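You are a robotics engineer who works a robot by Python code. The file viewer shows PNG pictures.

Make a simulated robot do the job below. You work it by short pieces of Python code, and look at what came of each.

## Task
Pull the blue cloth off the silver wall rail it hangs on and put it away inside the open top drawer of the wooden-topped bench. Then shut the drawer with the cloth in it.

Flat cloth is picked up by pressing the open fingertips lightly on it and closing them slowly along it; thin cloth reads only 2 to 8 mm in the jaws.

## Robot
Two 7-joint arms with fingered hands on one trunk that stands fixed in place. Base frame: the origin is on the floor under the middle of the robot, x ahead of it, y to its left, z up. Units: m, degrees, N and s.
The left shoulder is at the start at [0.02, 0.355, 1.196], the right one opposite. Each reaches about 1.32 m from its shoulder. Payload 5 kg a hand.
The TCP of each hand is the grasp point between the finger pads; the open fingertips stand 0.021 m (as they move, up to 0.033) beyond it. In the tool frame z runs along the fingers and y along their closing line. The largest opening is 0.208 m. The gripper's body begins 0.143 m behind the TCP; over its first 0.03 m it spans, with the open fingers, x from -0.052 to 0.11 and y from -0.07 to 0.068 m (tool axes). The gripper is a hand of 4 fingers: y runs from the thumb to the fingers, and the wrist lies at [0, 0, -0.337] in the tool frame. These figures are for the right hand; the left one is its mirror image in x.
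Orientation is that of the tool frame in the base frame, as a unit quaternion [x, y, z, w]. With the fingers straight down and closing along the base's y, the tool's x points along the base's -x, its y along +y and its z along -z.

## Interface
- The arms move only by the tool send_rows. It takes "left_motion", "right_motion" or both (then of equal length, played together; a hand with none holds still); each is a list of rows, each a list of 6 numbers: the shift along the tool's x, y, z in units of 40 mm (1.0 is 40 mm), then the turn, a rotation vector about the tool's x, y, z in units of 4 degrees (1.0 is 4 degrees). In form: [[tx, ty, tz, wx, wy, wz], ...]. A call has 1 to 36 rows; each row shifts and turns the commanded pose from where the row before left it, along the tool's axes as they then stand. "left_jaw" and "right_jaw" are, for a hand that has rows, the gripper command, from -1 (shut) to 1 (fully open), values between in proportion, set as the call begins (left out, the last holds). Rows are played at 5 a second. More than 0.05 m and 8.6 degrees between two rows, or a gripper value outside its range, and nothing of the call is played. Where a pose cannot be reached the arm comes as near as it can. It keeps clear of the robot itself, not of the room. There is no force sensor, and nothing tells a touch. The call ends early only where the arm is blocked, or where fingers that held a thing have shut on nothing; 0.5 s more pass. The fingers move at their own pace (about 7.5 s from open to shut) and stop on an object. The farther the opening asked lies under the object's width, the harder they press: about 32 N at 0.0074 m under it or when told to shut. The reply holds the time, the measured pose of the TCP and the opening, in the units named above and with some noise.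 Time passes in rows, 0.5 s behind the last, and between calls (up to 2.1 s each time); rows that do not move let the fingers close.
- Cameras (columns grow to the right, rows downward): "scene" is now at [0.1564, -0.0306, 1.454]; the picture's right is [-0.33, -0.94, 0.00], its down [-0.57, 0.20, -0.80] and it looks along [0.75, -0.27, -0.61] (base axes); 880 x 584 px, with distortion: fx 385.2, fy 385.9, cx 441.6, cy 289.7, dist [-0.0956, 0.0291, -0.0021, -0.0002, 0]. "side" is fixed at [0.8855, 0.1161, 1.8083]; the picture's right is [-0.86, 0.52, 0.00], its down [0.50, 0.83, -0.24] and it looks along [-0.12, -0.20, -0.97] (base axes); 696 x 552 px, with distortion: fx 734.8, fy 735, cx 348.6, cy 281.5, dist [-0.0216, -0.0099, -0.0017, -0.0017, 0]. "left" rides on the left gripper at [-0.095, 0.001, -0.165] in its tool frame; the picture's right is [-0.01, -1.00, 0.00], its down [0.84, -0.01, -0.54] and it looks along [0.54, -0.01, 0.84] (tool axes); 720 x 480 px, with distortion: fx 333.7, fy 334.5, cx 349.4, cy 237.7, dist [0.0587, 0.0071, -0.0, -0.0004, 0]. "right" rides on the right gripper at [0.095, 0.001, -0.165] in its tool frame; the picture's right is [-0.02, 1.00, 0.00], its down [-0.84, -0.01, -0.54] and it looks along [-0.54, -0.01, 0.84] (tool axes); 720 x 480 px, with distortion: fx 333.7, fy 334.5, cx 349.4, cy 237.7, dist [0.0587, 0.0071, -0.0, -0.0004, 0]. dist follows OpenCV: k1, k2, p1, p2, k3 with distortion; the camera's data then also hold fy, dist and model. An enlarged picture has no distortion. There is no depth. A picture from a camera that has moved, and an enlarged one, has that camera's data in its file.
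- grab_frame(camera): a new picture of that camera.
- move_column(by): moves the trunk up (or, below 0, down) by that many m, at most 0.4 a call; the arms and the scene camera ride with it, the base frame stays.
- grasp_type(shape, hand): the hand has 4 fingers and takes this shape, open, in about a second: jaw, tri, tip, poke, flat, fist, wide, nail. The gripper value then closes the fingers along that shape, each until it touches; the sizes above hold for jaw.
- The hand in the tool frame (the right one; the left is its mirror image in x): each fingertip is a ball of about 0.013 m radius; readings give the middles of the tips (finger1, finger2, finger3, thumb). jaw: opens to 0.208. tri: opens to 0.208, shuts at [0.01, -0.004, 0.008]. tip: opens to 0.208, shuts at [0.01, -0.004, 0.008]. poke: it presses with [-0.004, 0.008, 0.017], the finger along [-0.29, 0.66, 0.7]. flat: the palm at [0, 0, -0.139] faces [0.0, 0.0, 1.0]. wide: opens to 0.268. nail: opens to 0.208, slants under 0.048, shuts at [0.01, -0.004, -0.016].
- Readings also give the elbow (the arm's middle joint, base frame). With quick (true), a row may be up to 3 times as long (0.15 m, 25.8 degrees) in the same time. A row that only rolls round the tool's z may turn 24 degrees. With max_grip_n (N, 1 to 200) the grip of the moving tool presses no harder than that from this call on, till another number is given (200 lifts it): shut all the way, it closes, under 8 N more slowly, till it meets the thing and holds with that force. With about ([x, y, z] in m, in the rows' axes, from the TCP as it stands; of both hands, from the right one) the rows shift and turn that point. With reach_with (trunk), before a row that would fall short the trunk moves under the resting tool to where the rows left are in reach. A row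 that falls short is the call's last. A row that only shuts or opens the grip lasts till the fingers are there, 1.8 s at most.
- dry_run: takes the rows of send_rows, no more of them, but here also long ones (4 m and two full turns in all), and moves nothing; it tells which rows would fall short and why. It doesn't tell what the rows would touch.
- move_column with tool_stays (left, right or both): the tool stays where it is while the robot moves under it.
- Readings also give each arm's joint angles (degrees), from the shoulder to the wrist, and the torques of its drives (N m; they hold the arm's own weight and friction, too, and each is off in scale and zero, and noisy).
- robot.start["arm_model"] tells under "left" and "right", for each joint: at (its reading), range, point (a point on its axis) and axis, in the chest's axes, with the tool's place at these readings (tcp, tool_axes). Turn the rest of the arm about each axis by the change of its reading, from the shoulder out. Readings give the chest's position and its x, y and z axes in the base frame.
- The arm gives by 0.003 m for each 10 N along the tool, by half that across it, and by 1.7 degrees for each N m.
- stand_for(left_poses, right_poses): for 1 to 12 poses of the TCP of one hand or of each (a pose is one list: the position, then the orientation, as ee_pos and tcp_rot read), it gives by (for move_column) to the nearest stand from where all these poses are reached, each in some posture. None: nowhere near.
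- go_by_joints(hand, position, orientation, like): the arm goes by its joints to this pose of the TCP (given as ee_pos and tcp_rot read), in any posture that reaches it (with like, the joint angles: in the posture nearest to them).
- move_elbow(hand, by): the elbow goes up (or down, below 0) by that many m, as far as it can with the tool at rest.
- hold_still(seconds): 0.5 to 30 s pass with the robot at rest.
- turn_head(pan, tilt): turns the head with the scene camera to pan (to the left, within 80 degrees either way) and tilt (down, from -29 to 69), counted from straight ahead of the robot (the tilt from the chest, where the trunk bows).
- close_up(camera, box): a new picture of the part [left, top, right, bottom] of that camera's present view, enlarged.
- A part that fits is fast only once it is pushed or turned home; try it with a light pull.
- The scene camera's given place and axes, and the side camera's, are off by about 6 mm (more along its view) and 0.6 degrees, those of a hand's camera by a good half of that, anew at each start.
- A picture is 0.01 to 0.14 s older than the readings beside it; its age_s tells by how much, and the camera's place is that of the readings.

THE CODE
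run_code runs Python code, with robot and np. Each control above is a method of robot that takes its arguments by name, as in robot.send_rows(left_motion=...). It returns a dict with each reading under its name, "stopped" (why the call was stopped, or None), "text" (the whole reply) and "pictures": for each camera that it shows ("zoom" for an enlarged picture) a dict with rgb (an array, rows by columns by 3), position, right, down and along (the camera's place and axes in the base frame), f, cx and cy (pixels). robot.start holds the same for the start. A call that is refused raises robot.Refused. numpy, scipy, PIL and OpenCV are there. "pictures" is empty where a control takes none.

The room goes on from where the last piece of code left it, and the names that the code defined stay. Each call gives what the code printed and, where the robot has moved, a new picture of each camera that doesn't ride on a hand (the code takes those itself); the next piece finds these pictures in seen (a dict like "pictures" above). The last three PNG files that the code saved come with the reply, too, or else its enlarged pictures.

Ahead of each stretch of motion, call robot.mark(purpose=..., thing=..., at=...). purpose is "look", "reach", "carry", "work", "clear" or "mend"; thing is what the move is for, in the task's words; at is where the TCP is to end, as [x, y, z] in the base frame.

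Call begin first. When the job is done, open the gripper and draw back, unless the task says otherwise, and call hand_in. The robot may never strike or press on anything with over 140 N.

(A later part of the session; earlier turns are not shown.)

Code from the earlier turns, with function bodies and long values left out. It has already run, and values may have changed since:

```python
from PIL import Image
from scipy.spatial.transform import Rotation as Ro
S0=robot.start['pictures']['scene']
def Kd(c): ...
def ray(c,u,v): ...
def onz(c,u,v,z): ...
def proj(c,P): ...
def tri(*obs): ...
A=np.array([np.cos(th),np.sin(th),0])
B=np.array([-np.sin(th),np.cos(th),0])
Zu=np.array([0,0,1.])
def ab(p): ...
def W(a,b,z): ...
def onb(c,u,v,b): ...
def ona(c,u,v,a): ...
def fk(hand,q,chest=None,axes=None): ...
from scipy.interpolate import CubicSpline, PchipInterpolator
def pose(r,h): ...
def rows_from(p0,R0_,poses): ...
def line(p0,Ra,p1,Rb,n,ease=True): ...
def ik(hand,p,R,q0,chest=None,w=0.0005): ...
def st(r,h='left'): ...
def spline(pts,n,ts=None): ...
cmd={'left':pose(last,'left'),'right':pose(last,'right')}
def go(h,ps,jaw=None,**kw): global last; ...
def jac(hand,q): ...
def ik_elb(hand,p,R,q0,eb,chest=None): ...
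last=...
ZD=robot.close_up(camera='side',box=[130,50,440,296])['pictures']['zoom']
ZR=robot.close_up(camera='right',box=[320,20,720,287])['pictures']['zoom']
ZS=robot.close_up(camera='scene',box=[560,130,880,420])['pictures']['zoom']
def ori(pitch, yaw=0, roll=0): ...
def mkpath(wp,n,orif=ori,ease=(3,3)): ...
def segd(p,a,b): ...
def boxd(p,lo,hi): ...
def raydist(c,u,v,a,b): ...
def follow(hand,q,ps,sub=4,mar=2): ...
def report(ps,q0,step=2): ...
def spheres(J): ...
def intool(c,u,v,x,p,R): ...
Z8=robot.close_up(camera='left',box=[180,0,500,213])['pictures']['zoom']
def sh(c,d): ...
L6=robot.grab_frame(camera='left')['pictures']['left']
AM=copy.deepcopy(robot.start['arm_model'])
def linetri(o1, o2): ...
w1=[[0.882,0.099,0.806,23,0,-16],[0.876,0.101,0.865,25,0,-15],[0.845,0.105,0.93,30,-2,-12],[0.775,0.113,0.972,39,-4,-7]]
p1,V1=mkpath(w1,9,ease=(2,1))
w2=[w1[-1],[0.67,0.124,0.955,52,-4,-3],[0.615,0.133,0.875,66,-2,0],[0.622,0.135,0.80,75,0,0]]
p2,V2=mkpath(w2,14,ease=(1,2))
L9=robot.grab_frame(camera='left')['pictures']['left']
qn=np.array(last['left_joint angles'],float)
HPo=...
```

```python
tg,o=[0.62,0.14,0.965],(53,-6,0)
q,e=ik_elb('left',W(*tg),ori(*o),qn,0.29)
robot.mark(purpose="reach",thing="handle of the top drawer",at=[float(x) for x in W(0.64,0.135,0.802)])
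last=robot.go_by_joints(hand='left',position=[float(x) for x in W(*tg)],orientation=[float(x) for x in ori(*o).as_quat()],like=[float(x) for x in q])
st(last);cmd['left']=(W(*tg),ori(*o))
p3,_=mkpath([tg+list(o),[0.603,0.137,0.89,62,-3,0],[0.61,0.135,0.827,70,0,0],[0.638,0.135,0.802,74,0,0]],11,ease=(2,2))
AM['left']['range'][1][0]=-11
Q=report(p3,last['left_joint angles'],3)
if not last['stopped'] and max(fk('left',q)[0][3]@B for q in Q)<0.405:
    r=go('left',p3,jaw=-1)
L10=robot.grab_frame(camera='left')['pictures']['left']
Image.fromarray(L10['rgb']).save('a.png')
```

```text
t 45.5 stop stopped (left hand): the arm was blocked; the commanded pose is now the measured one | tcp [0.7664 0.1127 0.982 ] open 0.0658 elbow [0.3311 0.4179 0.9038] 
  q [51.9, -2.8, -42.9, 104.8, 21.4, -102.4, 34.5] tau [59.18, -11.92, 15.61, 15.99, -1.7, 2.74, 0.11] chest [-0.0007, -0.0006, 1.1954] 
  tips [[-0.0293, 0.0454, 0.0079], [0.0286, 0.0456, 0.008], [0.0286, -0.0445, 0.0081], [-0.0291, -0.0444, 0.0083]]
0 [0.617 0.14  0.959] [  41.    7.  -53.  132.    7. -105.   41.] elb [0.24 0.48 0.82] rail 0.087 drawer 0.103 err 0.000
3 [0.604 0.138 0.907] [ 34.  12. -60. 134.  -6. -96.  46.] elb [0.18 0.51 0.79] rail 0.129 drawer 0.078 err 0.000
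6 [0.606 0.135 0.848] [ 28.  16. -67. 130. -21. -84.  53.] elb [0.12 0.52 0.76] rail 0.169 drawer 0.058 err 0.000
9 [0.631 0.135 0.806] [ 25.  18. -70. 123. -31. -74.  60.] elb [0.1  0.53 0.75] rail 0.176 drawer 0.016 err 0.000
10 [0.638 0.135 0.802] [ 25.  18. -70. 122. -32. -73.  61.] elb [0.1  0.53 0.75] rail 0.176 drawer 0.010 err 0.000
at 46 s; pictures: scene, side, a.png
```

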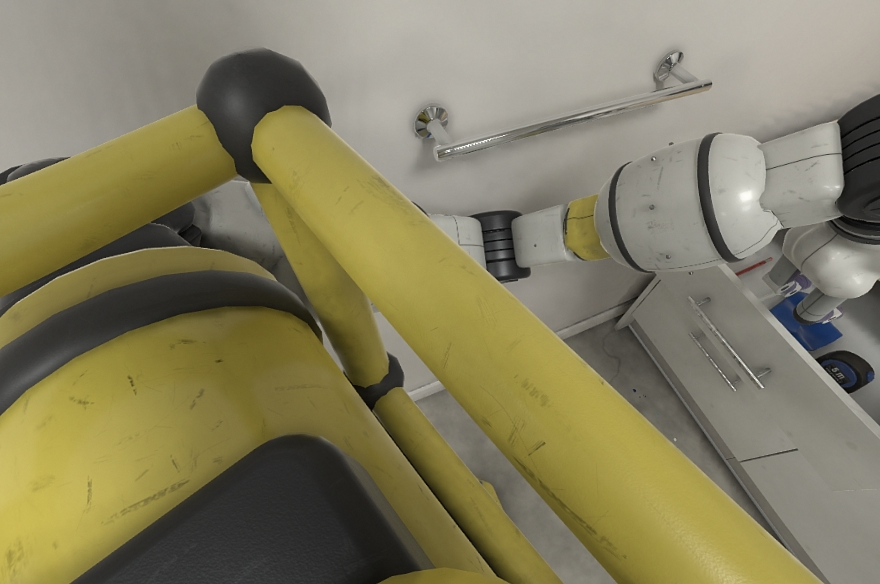

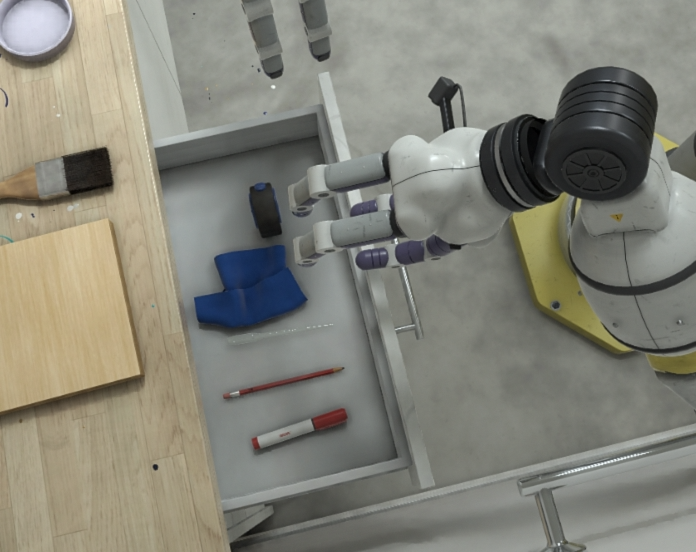

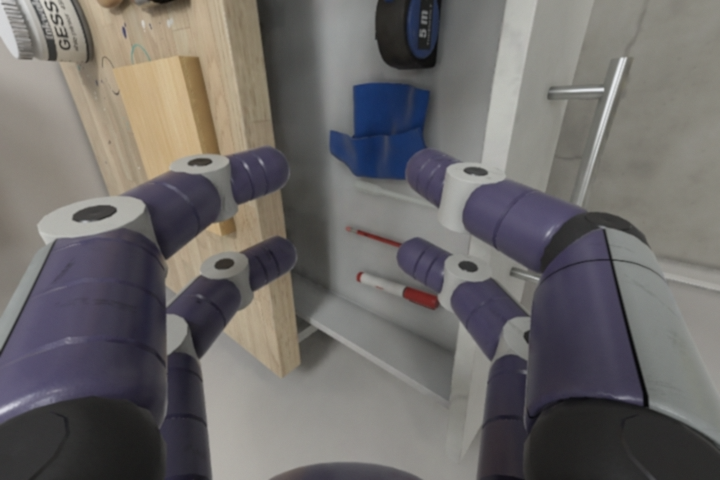

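```python
print(last['text'])
cmd['left']=pose(last,'left')
qb=np.array(last['left_joint angles'],float)
for k in (0,1,2,3,4):
    q=qn+(qb-qn)*k;J,t,T=fk('left',q)
    print(k,ab(t),'wall side',np.round([p@B+r for p,r in spheres(J)][:6],3),'rail',round(min(segd(p,W(0.23,0.426,1.13),W(0.67,0.426,1.13))-r-0.011 for p,r in spheres(J)),3))
Image.fromarray(robot.close_up(camera='scene',box=[380,90,680,300])['pictures']['zoom']['rgb']).save('a.png')
Image.fromarray(robot.close_up(camera='scene',box=[130,130,380,300])['pictures']['zoom']['rgb']).save('b.png')
```

```text
time: 45.5
left_ee_pos: [0.7659, -0.1163, 0.982]
left_tcp_rot: [0.777, 0.518, 0.164, 0.317]
left_opening: 0.0658
left_shape: jaw
left_fingertips: [[-0.0293, 0.0454, 0.0079], [0.0286, 0.0456, 0.008], [0.0286, -0.0445, 0.0081], [-0.0291, -0.0444, 0.0083]]
left_joint angles: [51.9, -2.8, -42.9, 104.8, 21.4, -102.4, 34.5]
left_joint torques: [59.18, -11.92, 15.61, 15.99, -1.7, 2.74, 0.11]
left_elbow: [0.4388, 0.3028, 0.9038]
right_ee_pos: [0.6913, -0.4238, 1.0499]
right_tcp_rot: [0.074, 0.997, 0.0, 0.0]
right_opening: 0.208
right_shape: jaw
right_fingertips: [[0.0294, 0.1165, 0.0092], [-0.0288, 0.1163, 0.0091], [-0.0293, -0.1161, 0.0092], [0.0292, -0.1171, 0.008]]
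right_joint angles: [90.2, 50.1, -68.1, 97.8, -86.8, 111.8, 146.8]
right_joint torques: [60.4, 8.31, 31.72, -1.87, 0.71, 0.27, -0.08]
right_elbow: [0.3727, -0.7232, 1.2106]
trunk travel left (down, up): [-0.573, 0.048]
chest position: [-0.0007, -0.0006, 1.1954]
chest axes: [[1.0, 0.0002, -0.0007], [-0.0002, 1.0, 0.0001], [0.0007, -0.0001, 1.0]]
head pan, tilt: [49.9, 58.0]
stopped (left hand): the arm was blocked; the commanded pose is now the measured one
0 [0.7739 0.1139 0.9708] wall side [0.458 0.469 0.473 0.47  0.483 0.467] rail 0.063
1 [0.7659 0.1144 0.9811] wall side [0.464 0.479 0.485 0.486 0.502 0.485] rail 0.057
2 [0.7564 0.1144 0.9889] wall side [0.47  0.489 0.498 0.502 0.522 0.504] rail 0.052
3 [0.7457 0.1143 0.9941] wall side [0.476 0.5   0.51  0.517 0.541 0.522] rail 0.047
4 [0.7338 0.1142 0.9968] wall side [0.482 0.51  0.523 0.532 0.559 0.541] rail 0.043
at 46 s; pictures: a.png, b.png
```

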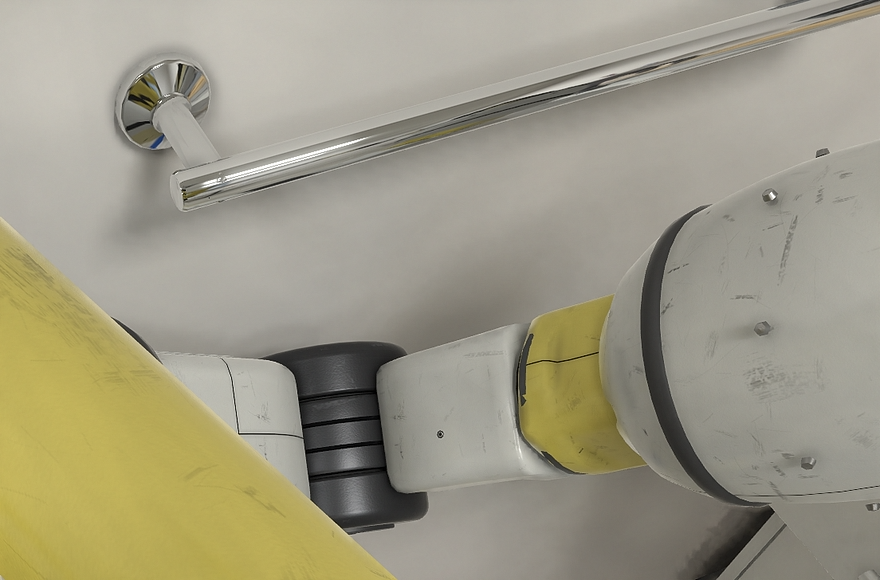

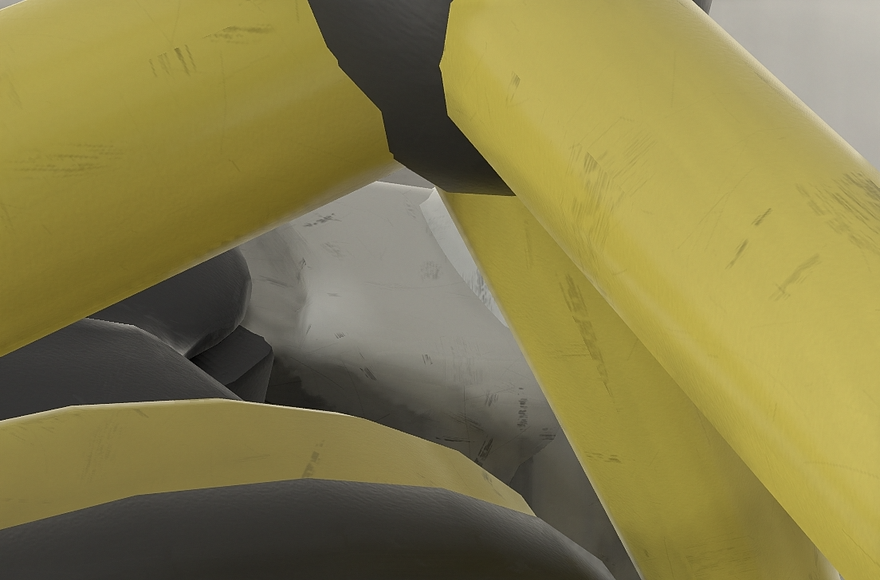

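```python
AM['left']['range'][1][0]=-23
p,R=pose(last,'left')
for eb in (0.45,0.42,0.39,0.36,0.33,0.30):
    q,e=ik_elb('left',p,R,qb,eb);print(eb,q.round(1),ab(fk('left',q)[0][3]))
robot.mark(purpose="mend",thing="left elbow off the wall",at=[float(x) for x in p])
last=robot.move_elbow(hand='left',by=-0.03)
st(last);cmd['left']=pose(last,'left')
```

```text
0.45 [  55.3    0.3  -46.8  104.6   25.8 -100.5   39.3] [0.3376 0.45   0.9257]
0.42 [  52.2   -2.9  -43.   104.6   21.6 -102.4   34.8] [0.33   0.42   0.9048]
0.39 [  49.4   -6.1  -39.7  104.6   17.4 -103.9   30.4] [0.3221 0.39   0.888 ]
0.36 [  46.9   -9.3  -36.6  104.6   13.2 -105.1   26. ] [0.314  0.36   0.8749]
0.33 [  44.6  -12.5  -33.6  104.6    9.1 -105.9   21.7] [0.3057 0.33   0.865 ]
0.3 [  42.5  -15.7  -30.9  104.6    5.1 -106.4   17.5] [0.2972 0.3    0.858 ]
t 46.5 stop None | tcp [0.7668 0.1143 0.9822] open 0.0658 elbow [0.3129 0.3646 0.8775] 
  q [47.2, -8.5, -36.8, 104.7, 14.3, -104.8, 26.5] tau [55.28, -19.44, 11.39, 18.88, -1.24, 3.0, 0.07] chest [-0.0005, -0.0004, 1.1956] 
  tips [[-0.0293, 0.0454, 0.0079], [0.0286, 0.0456, 0.008], [0.0286, -0.0445, 0.0081], [-0.0291, -0.0444, 0.0083]]
at 47 s; pictures: scene, side
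```

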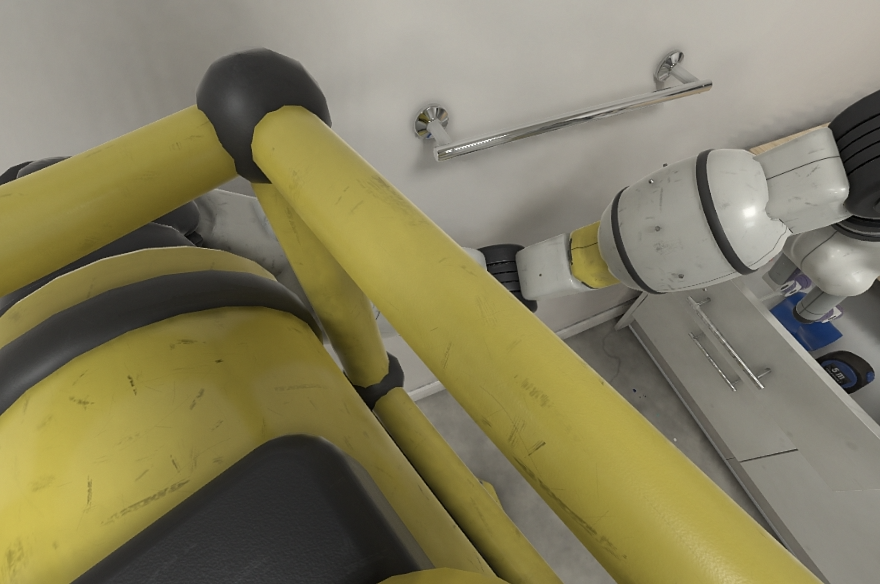

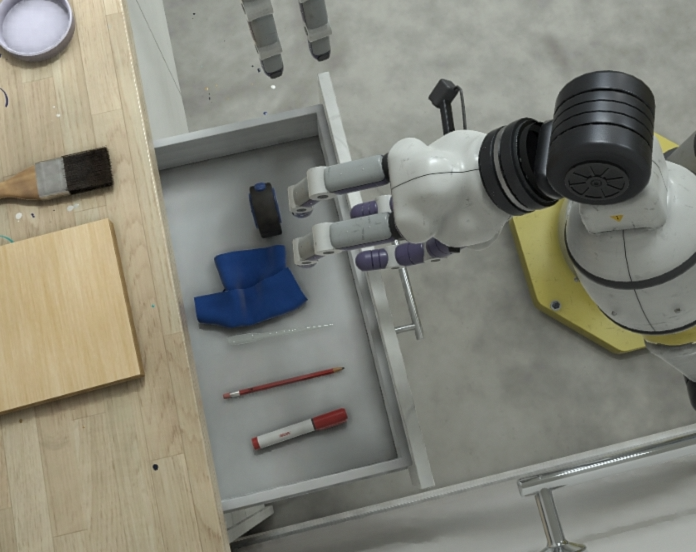

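```python
RVr=Ro.from_matrix(np.stack([-A,B,-Zu],1))
def orr(pitch,yaw=0,roll=0):
    return Ro.from_rotvec(Zu*np.radians(yaw))*Ro.from_rotvec(-B*np.radians(pitch))*Ro.from_rotvec(A*np.radians(roll))*RVr
cmd['right']=pose(last,'right');pr,Rr=cmd['right']
print(ab(pr),np.degrees((Rr*RVr.inv()).as_rotvec()))
qr=np.array(last['right_joint angles'],float)
JL,tL,TL=fk('left',last['left_joint angles'])
def hs(t,T,sgn,op):
    y=op/2+0.013
    L=[([sx*.029,sy*yy,zz],.017) for sx in(-1,1) for sy in(-1,1) for yy,zz in((y,.008),(0.03+y*.7,-.031),(0.056+y*.4,-.075),(0.055+y*.15,-.12))]+[([0,0,-.18],.08),([0,0,-.26],.05),([sgn*.095,0,-.165],.025)]
    return [(T@np.array(p)+t,r) for p,r in L]
LS=spheres(JL)+hs(tL,TL,-1,0.066)
def rrep(ps,q0,step,ops):
    Q=follow('right',q0,ps)
    for i in list(range(0,len(ps),step))+[len(ps)-1]:
        J,t,T=fk('right',Q[i]);H=hs(t,T,1,ops(i));RS=spheres(J)+H
        dl=min(np.linalg.norm(p-p2)-r-r2 for p,r in RS for p2,r2 in LS)
        sft=max(0,max(p@A+0.013 for p,r in H[:16])-0.72) if t[2]<0.83 else 0
        dd=min(boxd(ab(p),[0.72+sft,-0.18,0.72],[0.74+sft,0.43,0.87])-r for p,r in RS)
        dh=min(boxd(ab(p),[0.678+sft,0.033,0.785],[0.72+sft,0.24,0.80])-r for p,r in RS)
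        db=min(boxd(ab(p),[0.97,-1.5,0.875],[1.6,0.45,0.917])-r for p,r in RS)
        print(i,ab(t).round(3),Q[i].round(0),'elb',ab(J[3]).round(2),'left %.3f front %.3f handle %.3f bench %.3f err %.3f'%(dl,dd,dh,db,np.linalg.norm(t-ps[i][0])))
    return Q
for pit in (45,):
    w=[list(ab(pr))+[0,8.5,0],[0.685,-0.15,0.975,18,6,0],[0.645,-0.10,0.88,34,2,0],[0.648,-0.068,0.81,pit-2,0,0],[0.668,-0.065,0.79,pit,0,0]]
    p5,V5=mkpath(w,18,orif=orr,ease=(3,2))
    p6=line(*p5[-1],W(0.955,-0.065,0.79),p5[-1][1],9,False)
    Q=rrep(p5+p6,qr,2,lambda i:max(0,0.208-0.009*i))
    print(robot.dry_run(right_motion=rows_from(pr,Rr,p5+p6))['text'])
print('doors',ab(tri((ZR,69,222),(S0,481,417))[0]), 'lower drawer handle',ab(tri((ZS,449,401),(S0,344,392))[0]))
```

```text
[ 0.785  -0.2036  1.05  ] [0.     0.     8.5103]
0 [ 0.78  -0.201  1.048] [ 90.  51. -68.  99. -87. 111. 148.] elb [ 0.57 -0.59  1.21] left 0.126 front 0.152 handle 0.252 bench 0.173 err 0.000
2 [ 0.754 -0.191  1.035] [ 89.  53. -68. 107. -89. 109. 153.] elb [ 0.56 -0.6   1.2 ] left 0.112 front 0.138 handle 0.238 bench 0.188 err 0.000
4 [ 0.718 -0.173  1.01 ] [ 87.  54. -68. 117. -93. 105. 161.] elb [ 0.55 -0.61  1.19] left 0.091 front 0.116 handle 0.209 bench 0.211 err 0.000
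6 [ 0.69  -0.154  0.982] [ 85.  55. -70. 126. -99. 102. 169.] elb [ 0.55 -0.62  1.18] left 0.083 front 0.096 handle 0.179 bench 0.232 err 0.000
8 [ 0.676 -0.14   0.947] [  64.   48.  -51.  132. -115.  113.  170.] elb [ 0.55 -0.58  1.06] left 0.085 front 0.067 handle 0.146 bench 0.242 err 0.009
10 [ 0.676 -0.131  0.9  ] [  55.   46.  -51.  137. -130.  113.  170.] elb [ 0.53 -0.57  1.  ] left 0.094 front 0.026 handle 0.109 bench 0.243 err 0.032
12 [ 0.673 -0.112  0.854] [  47.   43.  -53.  139. -146.  113.  170.] elb [ 0.51 -0.56  0.94] left 0.105 front -0.001 handle 0.076 bench 0.249 err 0.037
14 [ 0.67  -0.087  0.816] [  42.   39.  -58.  138. -162.  113.  170.] elb [ 0.49 -0.53  0.9 ] left 0.104 front 0.005 handle 0.054 bench 0.259 err 0.029
16 [ 0.688 -0.081  0.833] [  45.   38.  -59.  137. -162.  113.  170.] elb [ 0.5  -0.52  0.91] left 0.089 front -0.013 handle 0.053 bench 0.239 err 0.049
18 [ 0.723 -0.077  0.821] [  46.   40.  -61.  132. -162.  108.  170.] elb [ 0.51 -0.53  0.92] left 0.082 front -0.004 handle 0.056 bench 0.207 err 0.041
20 [ 0.774 -0.07   0.804] [  49.   40.  -63.  126. -162.  102.  170.] elb [ 0.52 -0.53  0.94] left 0.074 front -0.004 handle 0.051 bench 0.162 err 0.017
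22 [ 0.827 -0.065  0.79 ] [  51.   40.  -64.  119. -162.   96.  169.] elb [ 0.53 -0.53  0.95] left 0.062 front -0.004 handle 0.047 bench 0.119 err 0.000
24 [ 0.891 -0.065  0.79 ] [  53.   39.  -63.  111. -160.   90.  165.] elb [ 0.54 -0.52  0.96] left 0.061 front -0.004 handle 0.050 bench 0.071 err 0.000
26 [ 0.955 -0.065  0.79 ] [  55.   38.  -62.  103. -158.   85.  161.] elb [ 0.55 -0.5   0.97] left 0.079 front -0.004 handle 0.050 bench 0.029 err 0.000
26 [ 0.955 -0.065  0.79 ] [  55.   38.  -62.  103. -158.   85.  161.] elb [ 0.55 -0.5   0.97] left 0.079 front -0.004 handle 0.050 bench 0.029 err 0.000
right hand would fall short: row 11, 12, 14 (row 11: joint 6, 7 at its end (1 is at the shoulder); short by 0.023 m and 3.0 degrees; another posture of the arm reaches the last pose; with reach_with the robot looks for a place from which the rows are in reach)
right fingertips at the last pose, as now bent (base frame): [[0.914, -0.225, 0.763], [0.954, -0.237, 0.804], [0.886, -0.459, 0.804], [0.845, -0.448, 0.763]]
doors [ 1.0041 -0.171   0.1975] lower drawer handle [0.6278 0.1806 0.8303]
at 47 s; pictures: scene, side
```

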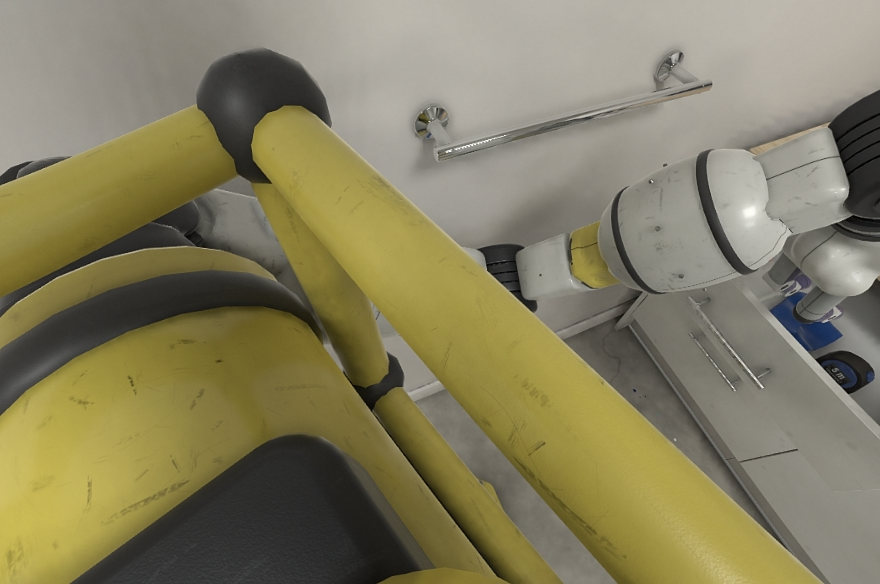

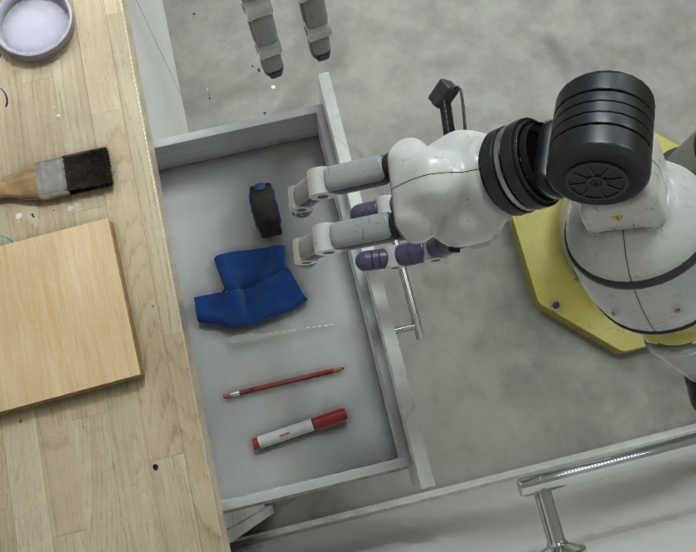

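```python
def ors(pitch,yaw=0,spin=0):
    return orr(pitch,yaw)*Ro.from_rotvec([0,0,np.radians(spin)])
lo,hi=np.array(AM['right']['range']).T
res=[]
for pit in (30,45,60,75):
  for yaw in (-20,0,20):
    for spin in (0,-45,-90):
        w=[list(ab(pr))+[0,8.5,0],[0.68,-0.15,0.98,pit*.4,8.5+(yaw-8.5)*.4,spin*.4],[0.635,-0.10,0.88,pit*.75,8.5+(yaw-8.5)*.75,spin*.75],[0.67,-0.055,0.785,pit,yaw,spin]]
        p5,V5=mkpath(w,10,orif=ors,ease=(0,0))
        p6=line(*p5[-1],W(0.965,-0.055,0.785),p5[-1][1],3,False)
        Q=follow('right',qr,p5+p6,sub=3)
        m=np.minimum(Q[2:]-lo,hi-Q[2:]).min(0)
        res.append((m.min(),pit,yaw,spin,m.round(0),ab(fk('right',Q[9])[0][3]).round(2)))
for x in sorted(res,key=lambda x:-x[0])[:16]: print(round(x[0],1),*x[1:])
```

```text
9.1 30 0 -45 [84. 61. 58.  9. 30. 10. 19.] [ 0.59 -0.52  1.09]
9.1 30 0 -90 [84. 61. 55.  9. 31. 10. 35.] [ 0.59 -0.52  1.1 ]
8.9 30 -20 -90 [83. 55. 54. 12. 36.  9. 29.] [ 0.61 -0.46  1.11]
7.2 30 20 -90 [84. 66. 59.  7. 29. 11. 42.] [ 0.56 -0.58  1.09]
7.2 30 20 -45 [84. 66. 61.  7. 29. 11. 28.] [ 0.55 -0.58  1.08]
3.0 45 0 -90 [84. 62. 45.  3. 12. 11. 33.] [ 0.6  -0.49  1.09]
2.9 45 0 -45 [84. 62. 48.  3. 10. 10. 13.] [ 0.59 -0.5   1.07]
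2.0 30 -20 -45 [83. 55. 56. 12. 35.  8.  2.] [ 0.61 -0.46  1.1 ]
2.0 60 -20 -90 [72. 37. 17.  3. 24.  2. 16.] [ 0.63 -0.28  1.21]
2.0 30 20 0 [84. 66. 65.  7. 28. 11.  2.] [ 0.55 -0.58  1.06]
2.0 45 -20 -90 [83. 51. 43.  7. 24.  2. 27.] [ 0.62 -0.4   1.12]
2.0 30 -20 0 [99. 44. 94. 19.  2.  2.  2.] [ 0.46 -0.47  0.83]
2.0 30 0 0 [84. 54. 78. 11. 13.  2.  2.] [ 0.5  -0.49  0.89]
2.0 45 -20 0 [101.  51.  86.  12.   2.   2.   2.] [ 0.5  -0.52  0.91]
2.0 45 -20 -45 [83. 54. 50.  8. 20.  2.  2.] [ 0.61 -0.43  1.07]
2.0 45 0 0 [84. 59. 78.  5.  2.  2.  2.] [ 0.51 -0.52  0.91]
at 47 s; pictures: none, as the robot has not moved
```

```python
w=[list(ab(pr))+[0,8.5,0],[0.69,-0.16,1.0,8,6,-25],[0.625,-0.11,0.90,18,3,-55],[0.62,-0.085,0.81,25,0,-80],[0.64,-0.075,0.755,30,0,-90]]
p5,V5=mkpath(w,25,orif=ors,ease=(3,2))
p6,V6=mkpath([w[-1],[0.69,-0.075,0.75,34,0,-90],[0.965,-0.075,0.75,35,0,-90]],8,orif=ors,ease=(0,0))
Q=rrep(p5+p6,qr,2,lambda i:max(0,0.208-0.0056*i) if i<25 else 0)
rw=np.array(rows_from(pr,Rr,p5));print(np.linalg.norm(rw[:,:3],axis=1).max()*.04,np.linalg.norm(rw[:,3:],axis=1).max()*4)
print(robot.dry_run(right_motion=rows_from(pr,Rr,p5+p6))['text'])
print('panel bottom',ab(ona(Z8,672,280,0.72)),ab(ona(ZS,331,229,0.72)))
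```

```text
0 [ 0.781 -0.202  1.049] [ 90.  50. -68.  99. -87. 112. 147.] elb [ 0.57 -0.59  1.21] left 0.127 front 0.153 handle 0.254 bench 0.171 err 0.000
2 [ 0.759 -0.193  1.041] [ 89.  51. -68. 104. -87. 110. 146.] elb [ 0.56 -0.59  1.2 ] left 0.115 front 0.145 handle 0.245 bench 0.178 err 0.000
4 [ 0.727 -0.179  1.026] [ 88.  53. -68. 110. -88. 108. 144.] elb [ 0.56 -0.6   1.2 ] left 0.098 front 0.131 handle 0.224 bench 0.189 err 0.000
6 [ 0.7   -0.166  1.008] [ 87.  53. -68. 117. -90. 106. 141.] elb [ 0.56 -0.6   1.19] left 0.078 front 0.118 handle 0.204 bench 0.200 err 0.000
8 [ 0.677 -0.152  0.988] [ 86.  53. -69. 122. -92. 105. 139.] elb [ 0.56 -0.6   1.18] left 0.076 front 0.110 handle 0.183 bench 0.210 err 0.000
10 [ 0.654 -0.137  0.962] [ 84.  52. -70. 127. -96. 103. 136.] elb [ 0.56 -0.6   1.17] left 0.084 front 0.084 handle 0.163 bench 0.223 err 0.000
12 [ 0.636 -0.123  0.933] [  83.   51.  -73.  131. -101.  102.  134.] elb [ 0.56 -0.59  1.16] left 0.076 front 0.059 handle 0.146 bench 0.237 err 0.000
14 [ 0.625 -0.111  0.904] [  81.   50.  -76.  134. -107.  101.  130.] elb [ 0.57 -0.58  1.15] left 0.075 front 0.035 handle 0.132 bench 0.248 err 0.000
16 [ 0.623 -0.101  0.874] [  80.   49.  -79.  135. -113.  100.  125.] elb [ 0.57 -0.57  1.14] left 0.079 front 0.015 handle 0.120 bench 0.255 err 0.000
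18 [ 0.621 -0.093  0.844] [  78.   47.  -83.  136. -119.  100.  120.] elb [ 0.58 -0.56  1.12] left 0.091 front 0.012 handle 0.114 bench 0.263 err 0.000
20 [ 0.62  -0.085  0.811] [  77.   45.  -88.  136. -125.   99.  115.] elb [ 0.58 -0.55  1.11] left 0.110 front 0.021 handle 0.088 bench 0.274 err 0.000
22 [ 0.631 -0.078  0.774] [  75.   44.  -92.  135. -133.   97.  110.] elb [ 0.58 -0.54  1.09] left 0.122 front 0.018 handle 0.068 bench 0.278 err 0.000
24 [ 0.64  -0.075  0.755] [  75.   44.  -95.  133. -137.   96.  107.] elb [ 0.58 -0.53  1.09] left 0.124 front 0.016 handle 0.063 bench 0.279 err 0.000
26 [ 0.717 -0.075  0.75 ] [  75.   45.  -96.  127. -142.   91.  103.] elb [ 0.58 -0.54  1.09] left 0.102 front -0.004 handle 0.062 bench 0.229 err 0.000
28 [ 0.797 -0.075  0.75 ] [  77.   45.  -95.  118. -140.   84.   96.] elb [ 0.58 -0.54  1.1 ] left 0.077 front -0.004 handle 0.062 bench 0.151 err 0.000
30 [ 0.879 -0.075  0.75 ] [  78.   43.  -94.  107. -138.   78.   89.] elb [ 0.59 -0.53  1.11] left 0.077 front -0.004 handle 0.062 bench 0.071 err 0.000
32 [ 0.965 -0.075  0.75 ] [  79.   41.  -93.   95. -135.   72.   81.] elb [ 0.6  -0.51  1.11] left 0.095 front -0.004 handle 0.062 bench 0.010 err 0.000
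32 [ 0.965 -0.075  0.75 ] [  79.   41.  -93.   95. -135.   72.   81.] elb [ 0.6  -0.51  1.11] left 0.095 front -0.004 handle 0.062 bench 0.010 err 0.000
0.020523700084055553 4.03179583552915
every row is in reach
right fingertips at the last pose, as now bent (base frame): [[0.807, -0.355, 0.675], [0.824, -0.299, 0.676], [1.005, -0.355, 0.809], [0.989, -0.41, 0.81]]
panel bottom [0.72   0.113  0.6722] [0.72   0.424  0.7387]
at 47 s; pictures: scene, side
```

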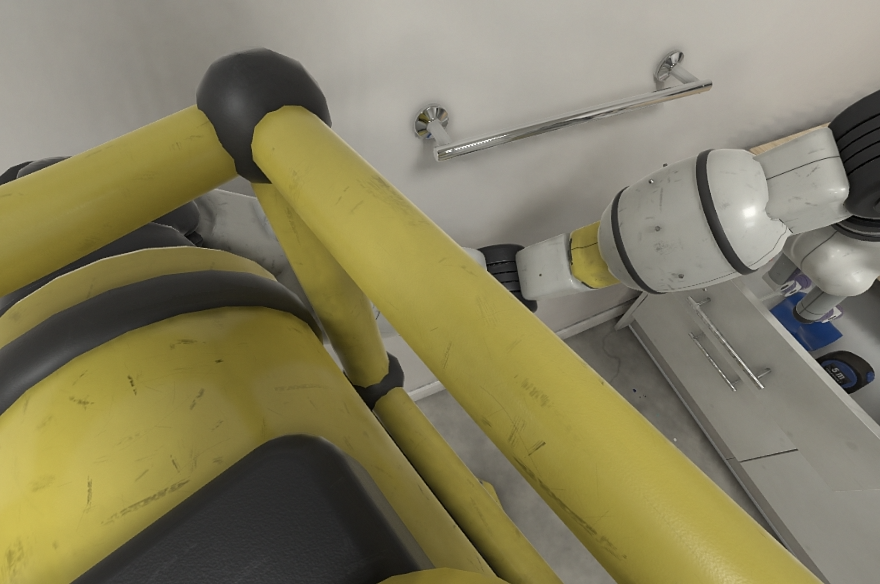

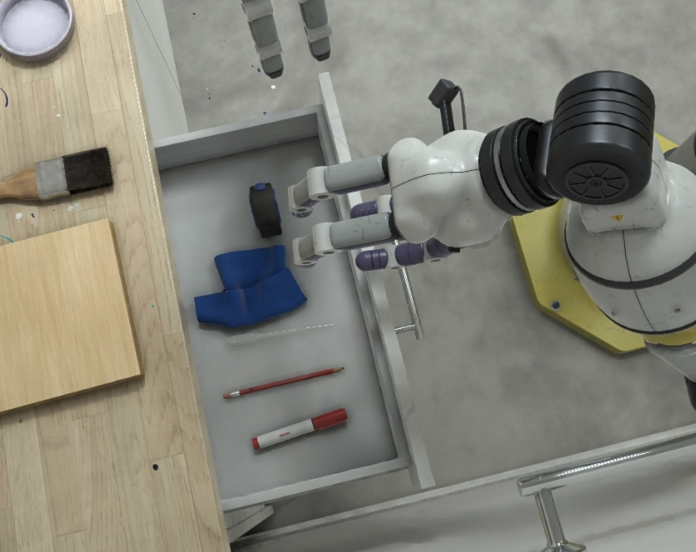

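```python
w=[list(ab(pr))+[0,8.5,0],[0.685,-0.16,1.003,8,6,-25],[0.617,-0.11,0.905,17,3,-55],[0.615,-0.08,0.815,24,0,-80],[0.64,-0.065,0.762,31,0,-90]]
p5,V5=mkpath(w,25,orif=ors,ease=(3,2))
d=robot.dry_run(right_motion=rows_from(pr,Rr,p5))['text'];print(d)
assert d.startswith('every')
robot.mark(purpose="reach",thing="front of the top drawer",at=[float(x) for x in W(0.64,-0.065,0.762)])
r=go('right',p5,jaw=-1)
print(ab(r['left_ee_pos']),ab(r['left_elbow']))
R1=robot.grab_frame(camera='right')['pictures']['right']
Image.fromarray(R1['rgb']).save('a.png')
L11=robot.grab_frame(camera='left')['pictures']['left']
Image.fromarray(L11['rgb']).save('b.png')
```

```text
every row is in reach
right fingertips at the last pose, as now bent (base frame): [[0.494, -0.249, 0.694], [0.511, -0.193, 0.694], [0.701, -0.251, 0.814], [0.684, -0.307, 0.815]]
t 52.0 stop None | tcp [ 0.6384 -0.0664  0.7609] open 0.0536 elbow [ 0.5989 -0.5063  1.1403] 
  q [83.5, 40.8, -104.1, 133.2, -135.0, 92.6, 113.5] tau [52.78, 8.66, 29.04, 3.74, -1.56, 1.31, -0.12] chest [-0.0006, -0.0006, 1.1956] 
  tips [[0.0289, 0.0364, 0.0081], [-0.0288, 0.0364, 0.0081], [-0.0282, -0.036, 0.0081], [0.0294, -0.0424, 0.0079]]
[0.7668 0.114  0.9822] [0.3141 0.3647 0.8751]
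at 54 s; pictures: scene, side, a.png, b.png
```

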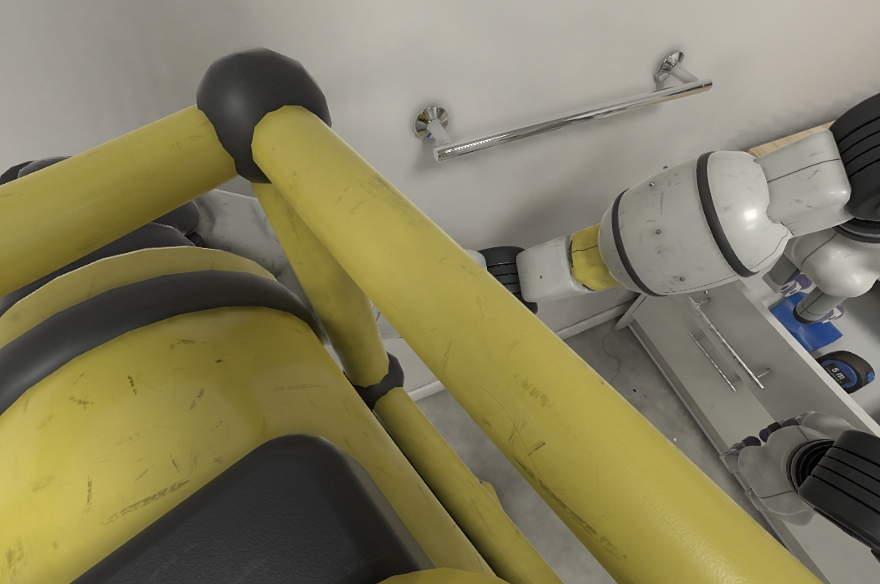

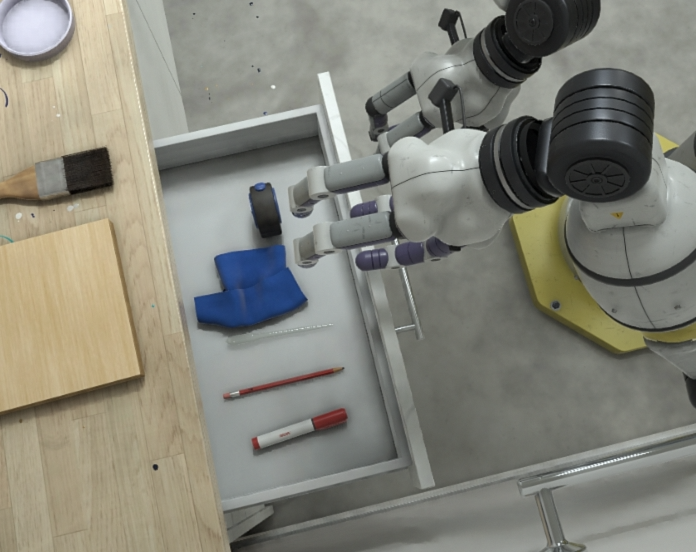

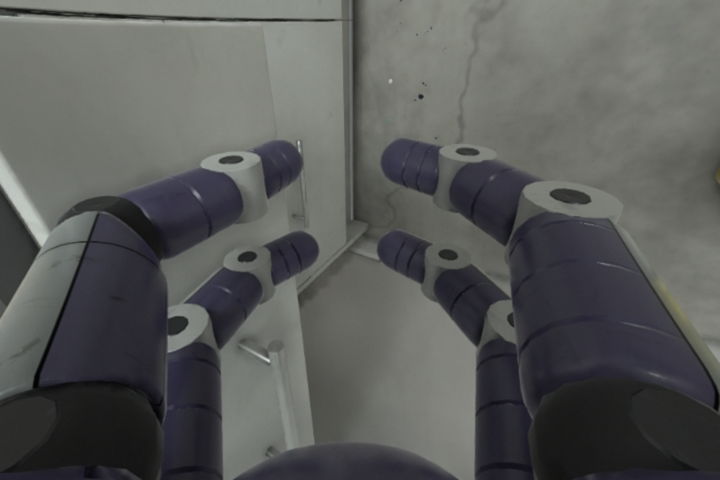

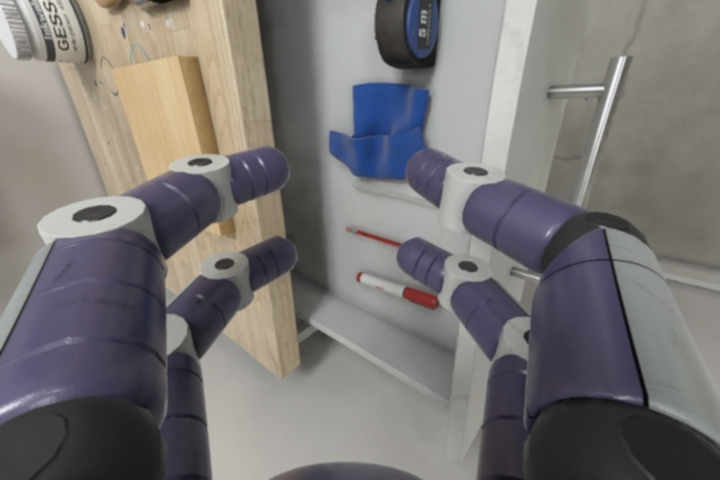

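```python
pp,e=tri((R1,342,19),(Z8,643,16),(ZR,69,222),(S0,481,417));print('door corner',ab(pp),e)
print('on z .12',ab(onz(R1,342,19,0.12)),ab(onz(ZR,69,222,0.12)),ab(onz(ZD,125,150,0.12)))
print('door bottom edge',linetri((R1,343,100),(ZD,125,150)),'panel bottom',ab(ona(R1,268,70,0.72)))
qr=np.array(last['right_joint angles'],float)
steps=[0.006,0.008,0.008,0.008,0.007,0.007,0.007,0.008,0.010,0.012]+[0.014]*13+[0.012,0.010,0.007,0.004]
aa=0.64+np.cumsum(steps);print(aa[-1])
p6=[(W(a,-0.065,0.762+0.012*(a-0.64)/(aa[-1]-0.64)),ors(31+13*(a-0.64)/(aa[-1]-0.64),0,-90)) for a in aa]
Q=rrep(p6,qr,6,lambda i:0)
d=robot.dry_run(right_motion=rows_from(*cmd['right'],p6))['text'];print(d)
assert d.startswith('every')
robot.mark(purpose="work",thing="top drawer (push it shut)",at=[float(x) for x in W(0.965,-0.065,0.774)])
r=go('right',p6)
R2=robot.grab_frame(camera='right')['pictures']['right']
Image.fromarray(R2['rgb']).save('a.png')
L12=robot.grab_frame(camera='left')['pictures']['left']
Image.fromarray(L12['rgb']).save('b.png')
```

```text
door corner [ 1.0319 -0.162   0.1372] [0.001, 0.0236, 0.0111, 0.0199]
on z .12 [ 1.0439 -0.1618  0.12  ] [ 1.0278 -0.1678  0.12  ] [ 1.0079 -0.5368  0.12  ]
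door bottom edge [0.999  0.1966] panel bottom [ 0.72   -0.1349  0.7264]
0.9360000000000002
0 [ 0.646 -0.065  0.762] [  84.   41. -104.  133. -135.   92.  113.] elb [ 0.6  -0.51  1.14] left 0.113 front 0.040 handle 0.054 bench 0.294 err 0.000
6 [ 0.691 -0.065  0.764] [  84.   42. -104.  129. -137.   89.  109.] elb [ 0.6  -0.52  1.15] left 0.097 front -0.004 handle 0.053 bench 0.252 err 0.000
12 [ 0.763 -0.065  0.767] [  85.   43. -105.  122. -139.   85.  105.] elb [ 0.6  -0.52  1.15] left 0.075 front -0.004 handle 0.054 bench 0.186 err 0.000
18 [ 0.847 -0.065  0.77 ] [  86.   42. -105.  114. -141.   79.  100.] elb [ 0.6  -0.52  1.16] left 0.060 front -0.004 handle 0.053 bench 0.108 err 0.000
24 [ 0.925 -0.065  0.774] [  86.   41. -105.  105. -144.   74.   96.] elb [ 0.6  -0.51  1.15] left 0.075 front -0.004 handle 0.052 bench 0.035 err 0.000
26 [ 0.936 -0.065  0.774] [  86.   41. -105.  104. -144.   73.   96.] elb [ 0.6  -0.51  1.15] left 0.079 front -0.004 handle 0.052 bench 0.025 err 0.000
every row is in reach
right fingertips at the last pose, as now bent (base frame): [[0.865, -0.362, 0.76], [0.882, -0.307, 0.76], [0.899, -0.312, 0.777], [0.885, -0.368, 0.78]]
t 59.8 stop None | tcp [ 0.935  -0.0637  0.7719] open 0.0022 elbow [ 0.6014 -0.5069  1.1533] 
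  q [85.5, 40.7, -104.8, 104.0, -143.7, 72.5, 95.7] tau [66.3, 10.16, 35.48, -0.17, -3.46, 0.82, -0.18] chest [-0.0006, -0.0005, 1.1957] 
  tips [[0.0297, 0.0089, 0.008], [-0.0298, 0.0131, 0.0079], [-0.0285, -0.0088, 0.006], [0.0293, -0.0131, 0.0084]]
at 60 s; pictures: scene, side, a.png, b.png
```

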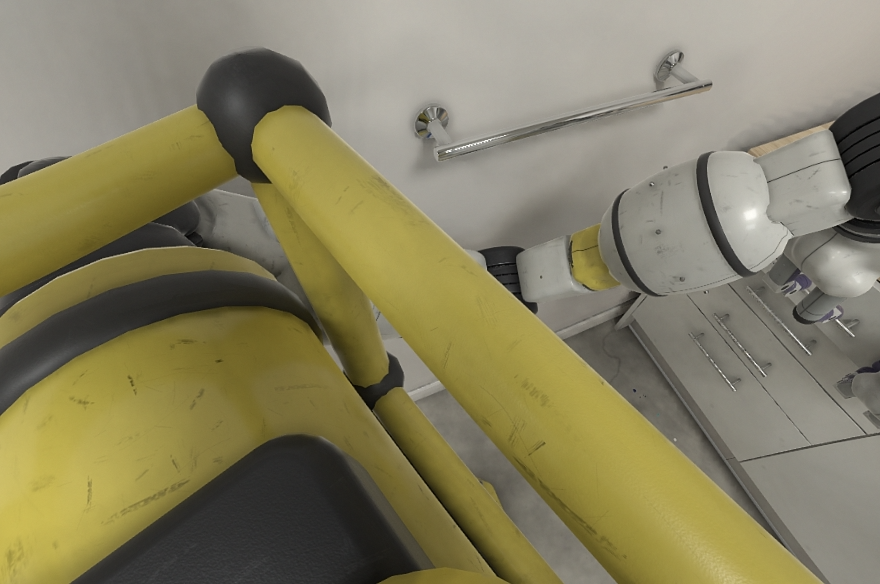

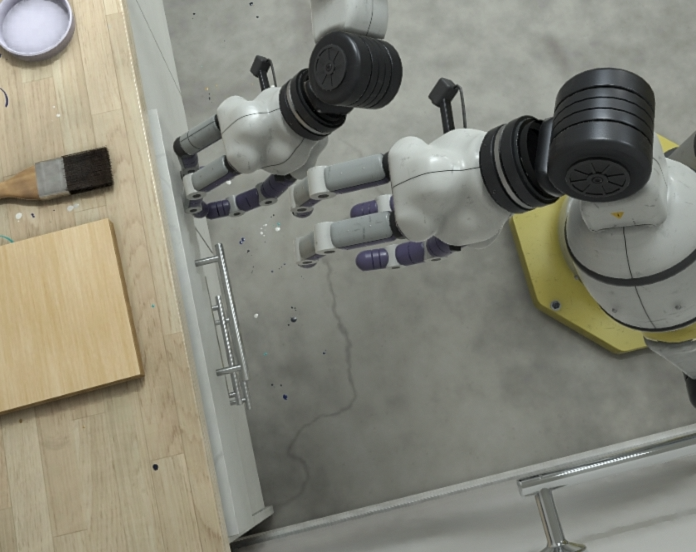

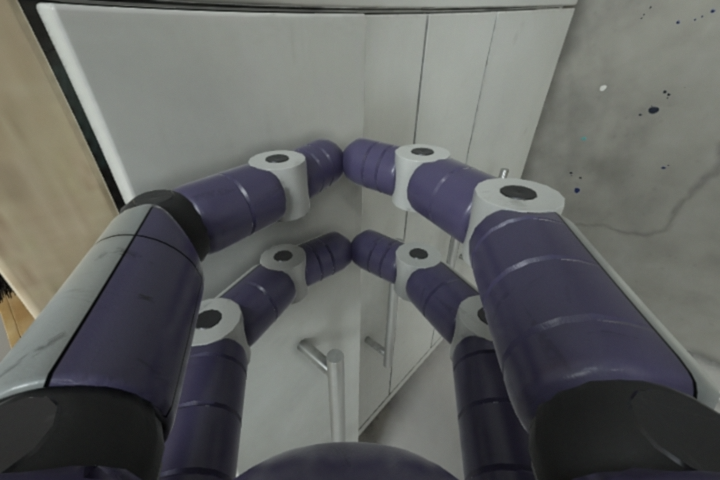

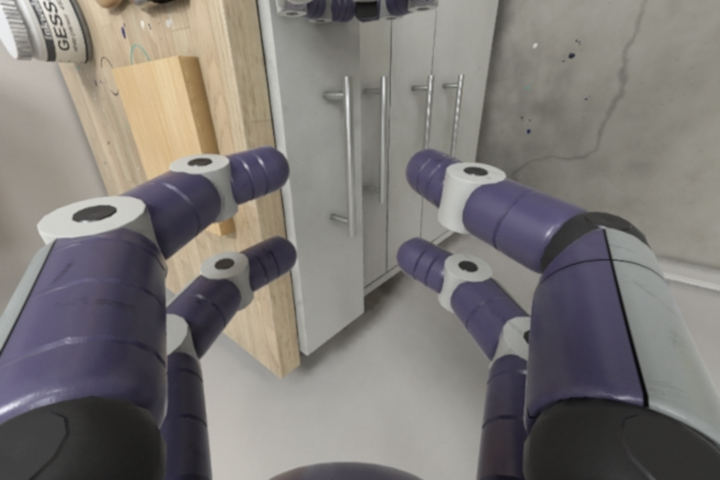

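```python
ZA=robot.close_up(camera='left',box=[240,50,540,250])['pictures']['zoom'];Image.fromarray(ZA['rgb']).save('a.png')
ZB=robot.close_up(camera='side',box=[110,230,350,420])['pictures']['zoom'];Image.fromarray(ZB['rgb']).save('b.png')
ZC=robot.close_up(camera='right',box=[270,280,480,420])['pictures']['zoom'];Image.fromarray(ZC['rgb']).save('c.png')
```

```text
at 60 s; pictures: a.png, b.png, c.png
```

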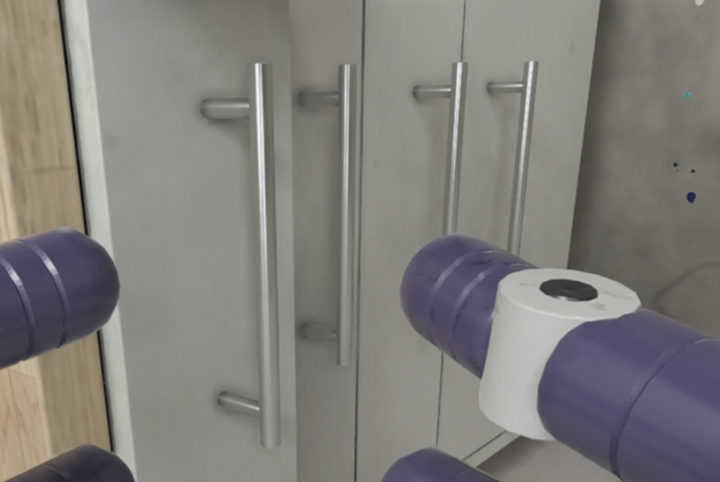

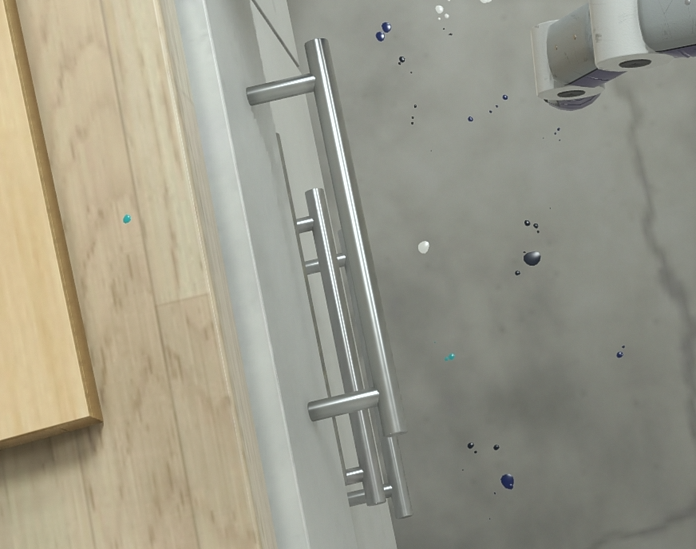

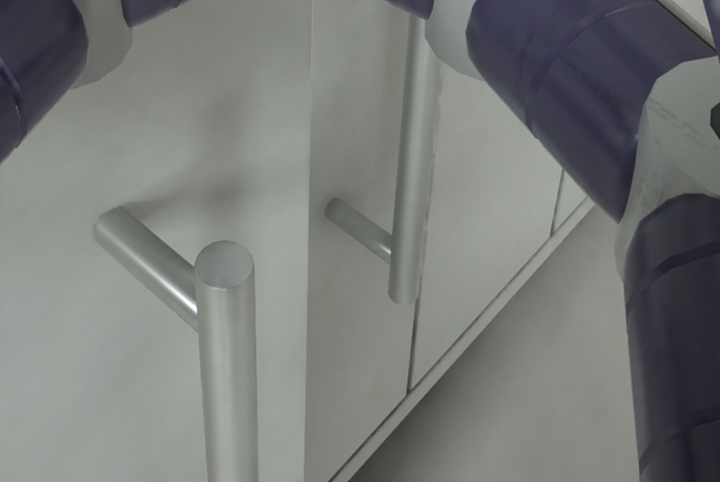

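```python
h1=linetri((ZA,265,250),(ZB,355,235));h2=linetri((ZA,345,210),(ZB,345,345));print(h1,h2,h2-h1)
g1=linetri((ZA,265,250),(ZC,224,265));g2=linetri((ZA,345,210),(ZC,404,285));print(g1,g2,g2-g1)
def bylen(c,u1,u2,L=0.2):
    a,b=ona(c,*u1,0.9),ona(c,*u2,0.9);o=np.array(c['position']);k=L/abs((b-a)@B)
    return ab(o+((a+b)/2-o)*k)
print(bylen(ZA,(260,64),(270,445)),bylen(ZA,(347,65),(344,364)))
```

```text
[0.9211 0.8076] [0.9499 0.701 ] [ 0.0288 -0.1066]
[0.9359 0.791 ] [1.0163 0.6104] [ 0.0804 -0.1806]
[0.9337 0.1349 0.7937] [0.9864 0.135  0.6506]
at 60 s; pictures: none, as the robot has not moved
```

```python
print(bylen(ZB,(317,41),(394,433)),bylen(ZB,(314,190),(376,503)))
qr=np.array(last['right_joint angles'],float)
for pit,yaw in ((58,0),(60,8)):
    w=[[0.936,-0.065,0.774,44,0,-90],[0.955,-0.065,0.762,44+(pit-44)*.65,yaw*.65,-90],[0.972,-0.065,0.757,pit,yaw,-90],[0.987,-0.065,0.757,pit,yaw,-90]]
    V=PchipInterpolator([0,5,9,13],np.array(w))(np.arange(1,14))
    p7=[(W(*v[:3]),ors(*v[3:])) for v in V]
    rrep(p7,qr,2,lambda i:0)
    print(robot.dry_run(right_motion=rows_from(*cmd['right'],p7))['text'])
print('bench lower edge from right cam',ab(ona(R2,60,100,0.971)),'panel top',ab(ona(R2,95,110,0.965)),'panel bottom',ab(ona(R2,364,80,0.965)))
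```

```text
[0.9182 0.1401 0.8332] [0.9708 0.1363 0.5331]
0 [ 0.94  -0.065  0.771] [  85.   41. -105.  104. -147.   73.   98.] elb [ 0.6  -0.5   1.15] left 0.081 front -0.004 handle 0.053 bench 0.026 err 0.000
2 [ 0.947 -0.065  0.766] [  84.   40. -106.  104. -153.   73.  100.] elb [ 0.6  -0.5   1.14] left 0.085 front -0.004 handle 0.053 bench 0.026 err 0.000
4 [ 0.955 -0.065  0.762] [  83.   40. -107.  104. -157.   74.  103.] elb [ 0.6  -0.5   1.13] left 0.089 front -0.004 handle 0.053 bench 0.026 err 0.000
6 [ 0.964 -0.065  0.759] [  81.   39. -108.  103. -162.   74.  105.] elb [ 0.6  -0.5   1.12] left 0.092 front -0.004 handle 0.053 bench 0.025 err 0.000
8 [ 0.972 -0.065  0.757] [  86.   37. -116.  102. -162.   72.  111.] elb [ 0.61 -0.48  1.15] left 0.093 front -0.004 handle 0.052 bench 0.022 err 0.000
10 [ 0.98  -0.065  0.757] [  86.   37. -116.  101. -162.   71.  110.] elb [ 0.61 -0.48  1.15] left 0.091 front -0.004 handle 0.052 bench 0.017 err 0.000
12 [ 0.987 -0.065  0.757] [  86.   37. -116.  100. -162.   71.  110.] elb [ 0.61 -0.48  1.15] left 0.089 front -0.004 handle 0.052 bench 0.013 err 0.000
12 [ 0.987 -0.065  0.757] [  86.   37. -116.  100. -162.   71.  110.] elb [ 0.61 -0.48  1.15] left 0.089 front -0.004 handle 0.052 bench 0.013 err 0.000
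every row is in reach
right fingertips at the last pose, as now bent (base frame): [[0.918, -0.379, 0.745], [0.933, -0.323, 0.741], [0.943, -0.326, 0.761], [0.93, -0.382, 0.763]]
0 [ 0.94  -0.065  0.771] [  85.   41. -106.  105. -148.   72.   97.] elb [ 0.6  -0.51  1.15] left 0.083 front -0.004 handle 0.052 bench 0.026 err 0.000
2 [ 0.947 -0.065  0.766] [  84.   42. -107.  105. -155.   70.   99.] elb [ 0.6  -0.52  1.14] left 0.092 front -0.004 handle 0.053 bench 0.026 err 0.000
4 [ 0.955 -0.065  0.762] [  82.   42. -108.  105. -161.   69.  101.] elb [ 0.59 -0.52  1.13] left 0.102 front -0.004 handle 0.053 bench 0.025 err 0.000
6 [ 0.964 -0.065  0.759] [ 102.   32. -138.  105. -162.   61.  125.] elb [ 0.62 -0.44  1.26] left 0.113 front -0.004 handle 0.053 bench 0.025 err 0.000
8 [ 0.974 -0.055  0.765] [ 106.   26. -145.  104. -162.   59.  132.] elb [ 0.62 -0.4   1.29] left 0.109 front -0.004 handle 0.042 bench 0.015 err 0.013
10 [ 0.982 -0.056  0.764] [ 105.   26. -145.  103. -162.   59.  132.] elb [ 0.62 -0.4   1.29] left 0.113 front -0.004 handle 0.043 bench 0.009 err 0.012
12 [ 0.989 -0.057  0.764] [ 105.   26. -145.  102. -162.   58.  132.] elb [ 0.62 -0.4   1.29] left 0.117 front -0.004 handle 0.044 bench 0.006 err 0.011
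12 [ 0.989 -0.057  0.764] [ 105.   26. -145.  102. -162.   58.  132.] elb [ 0.62 -0.4   1.29] left 0.117 front -0.004 handle 0.044 bench 0.006 err 0.011
every row is in reach
right fingertips at the last pose, as now bent (base frame): [[0.923, -0.379, 0.745], [0.93, -0.322, 0.741], [0.939, -0.323, 0.761], [0.934, -0.381, 0.764]]
bench lower edge from right cam [ 0.971  -0.1357  0.871 ] panel top [ 0.965  -0.1328  0.8645] panel bottom [ 0.965  -0.1284  0.7304]
at 60 s; pictures: scene, side
```

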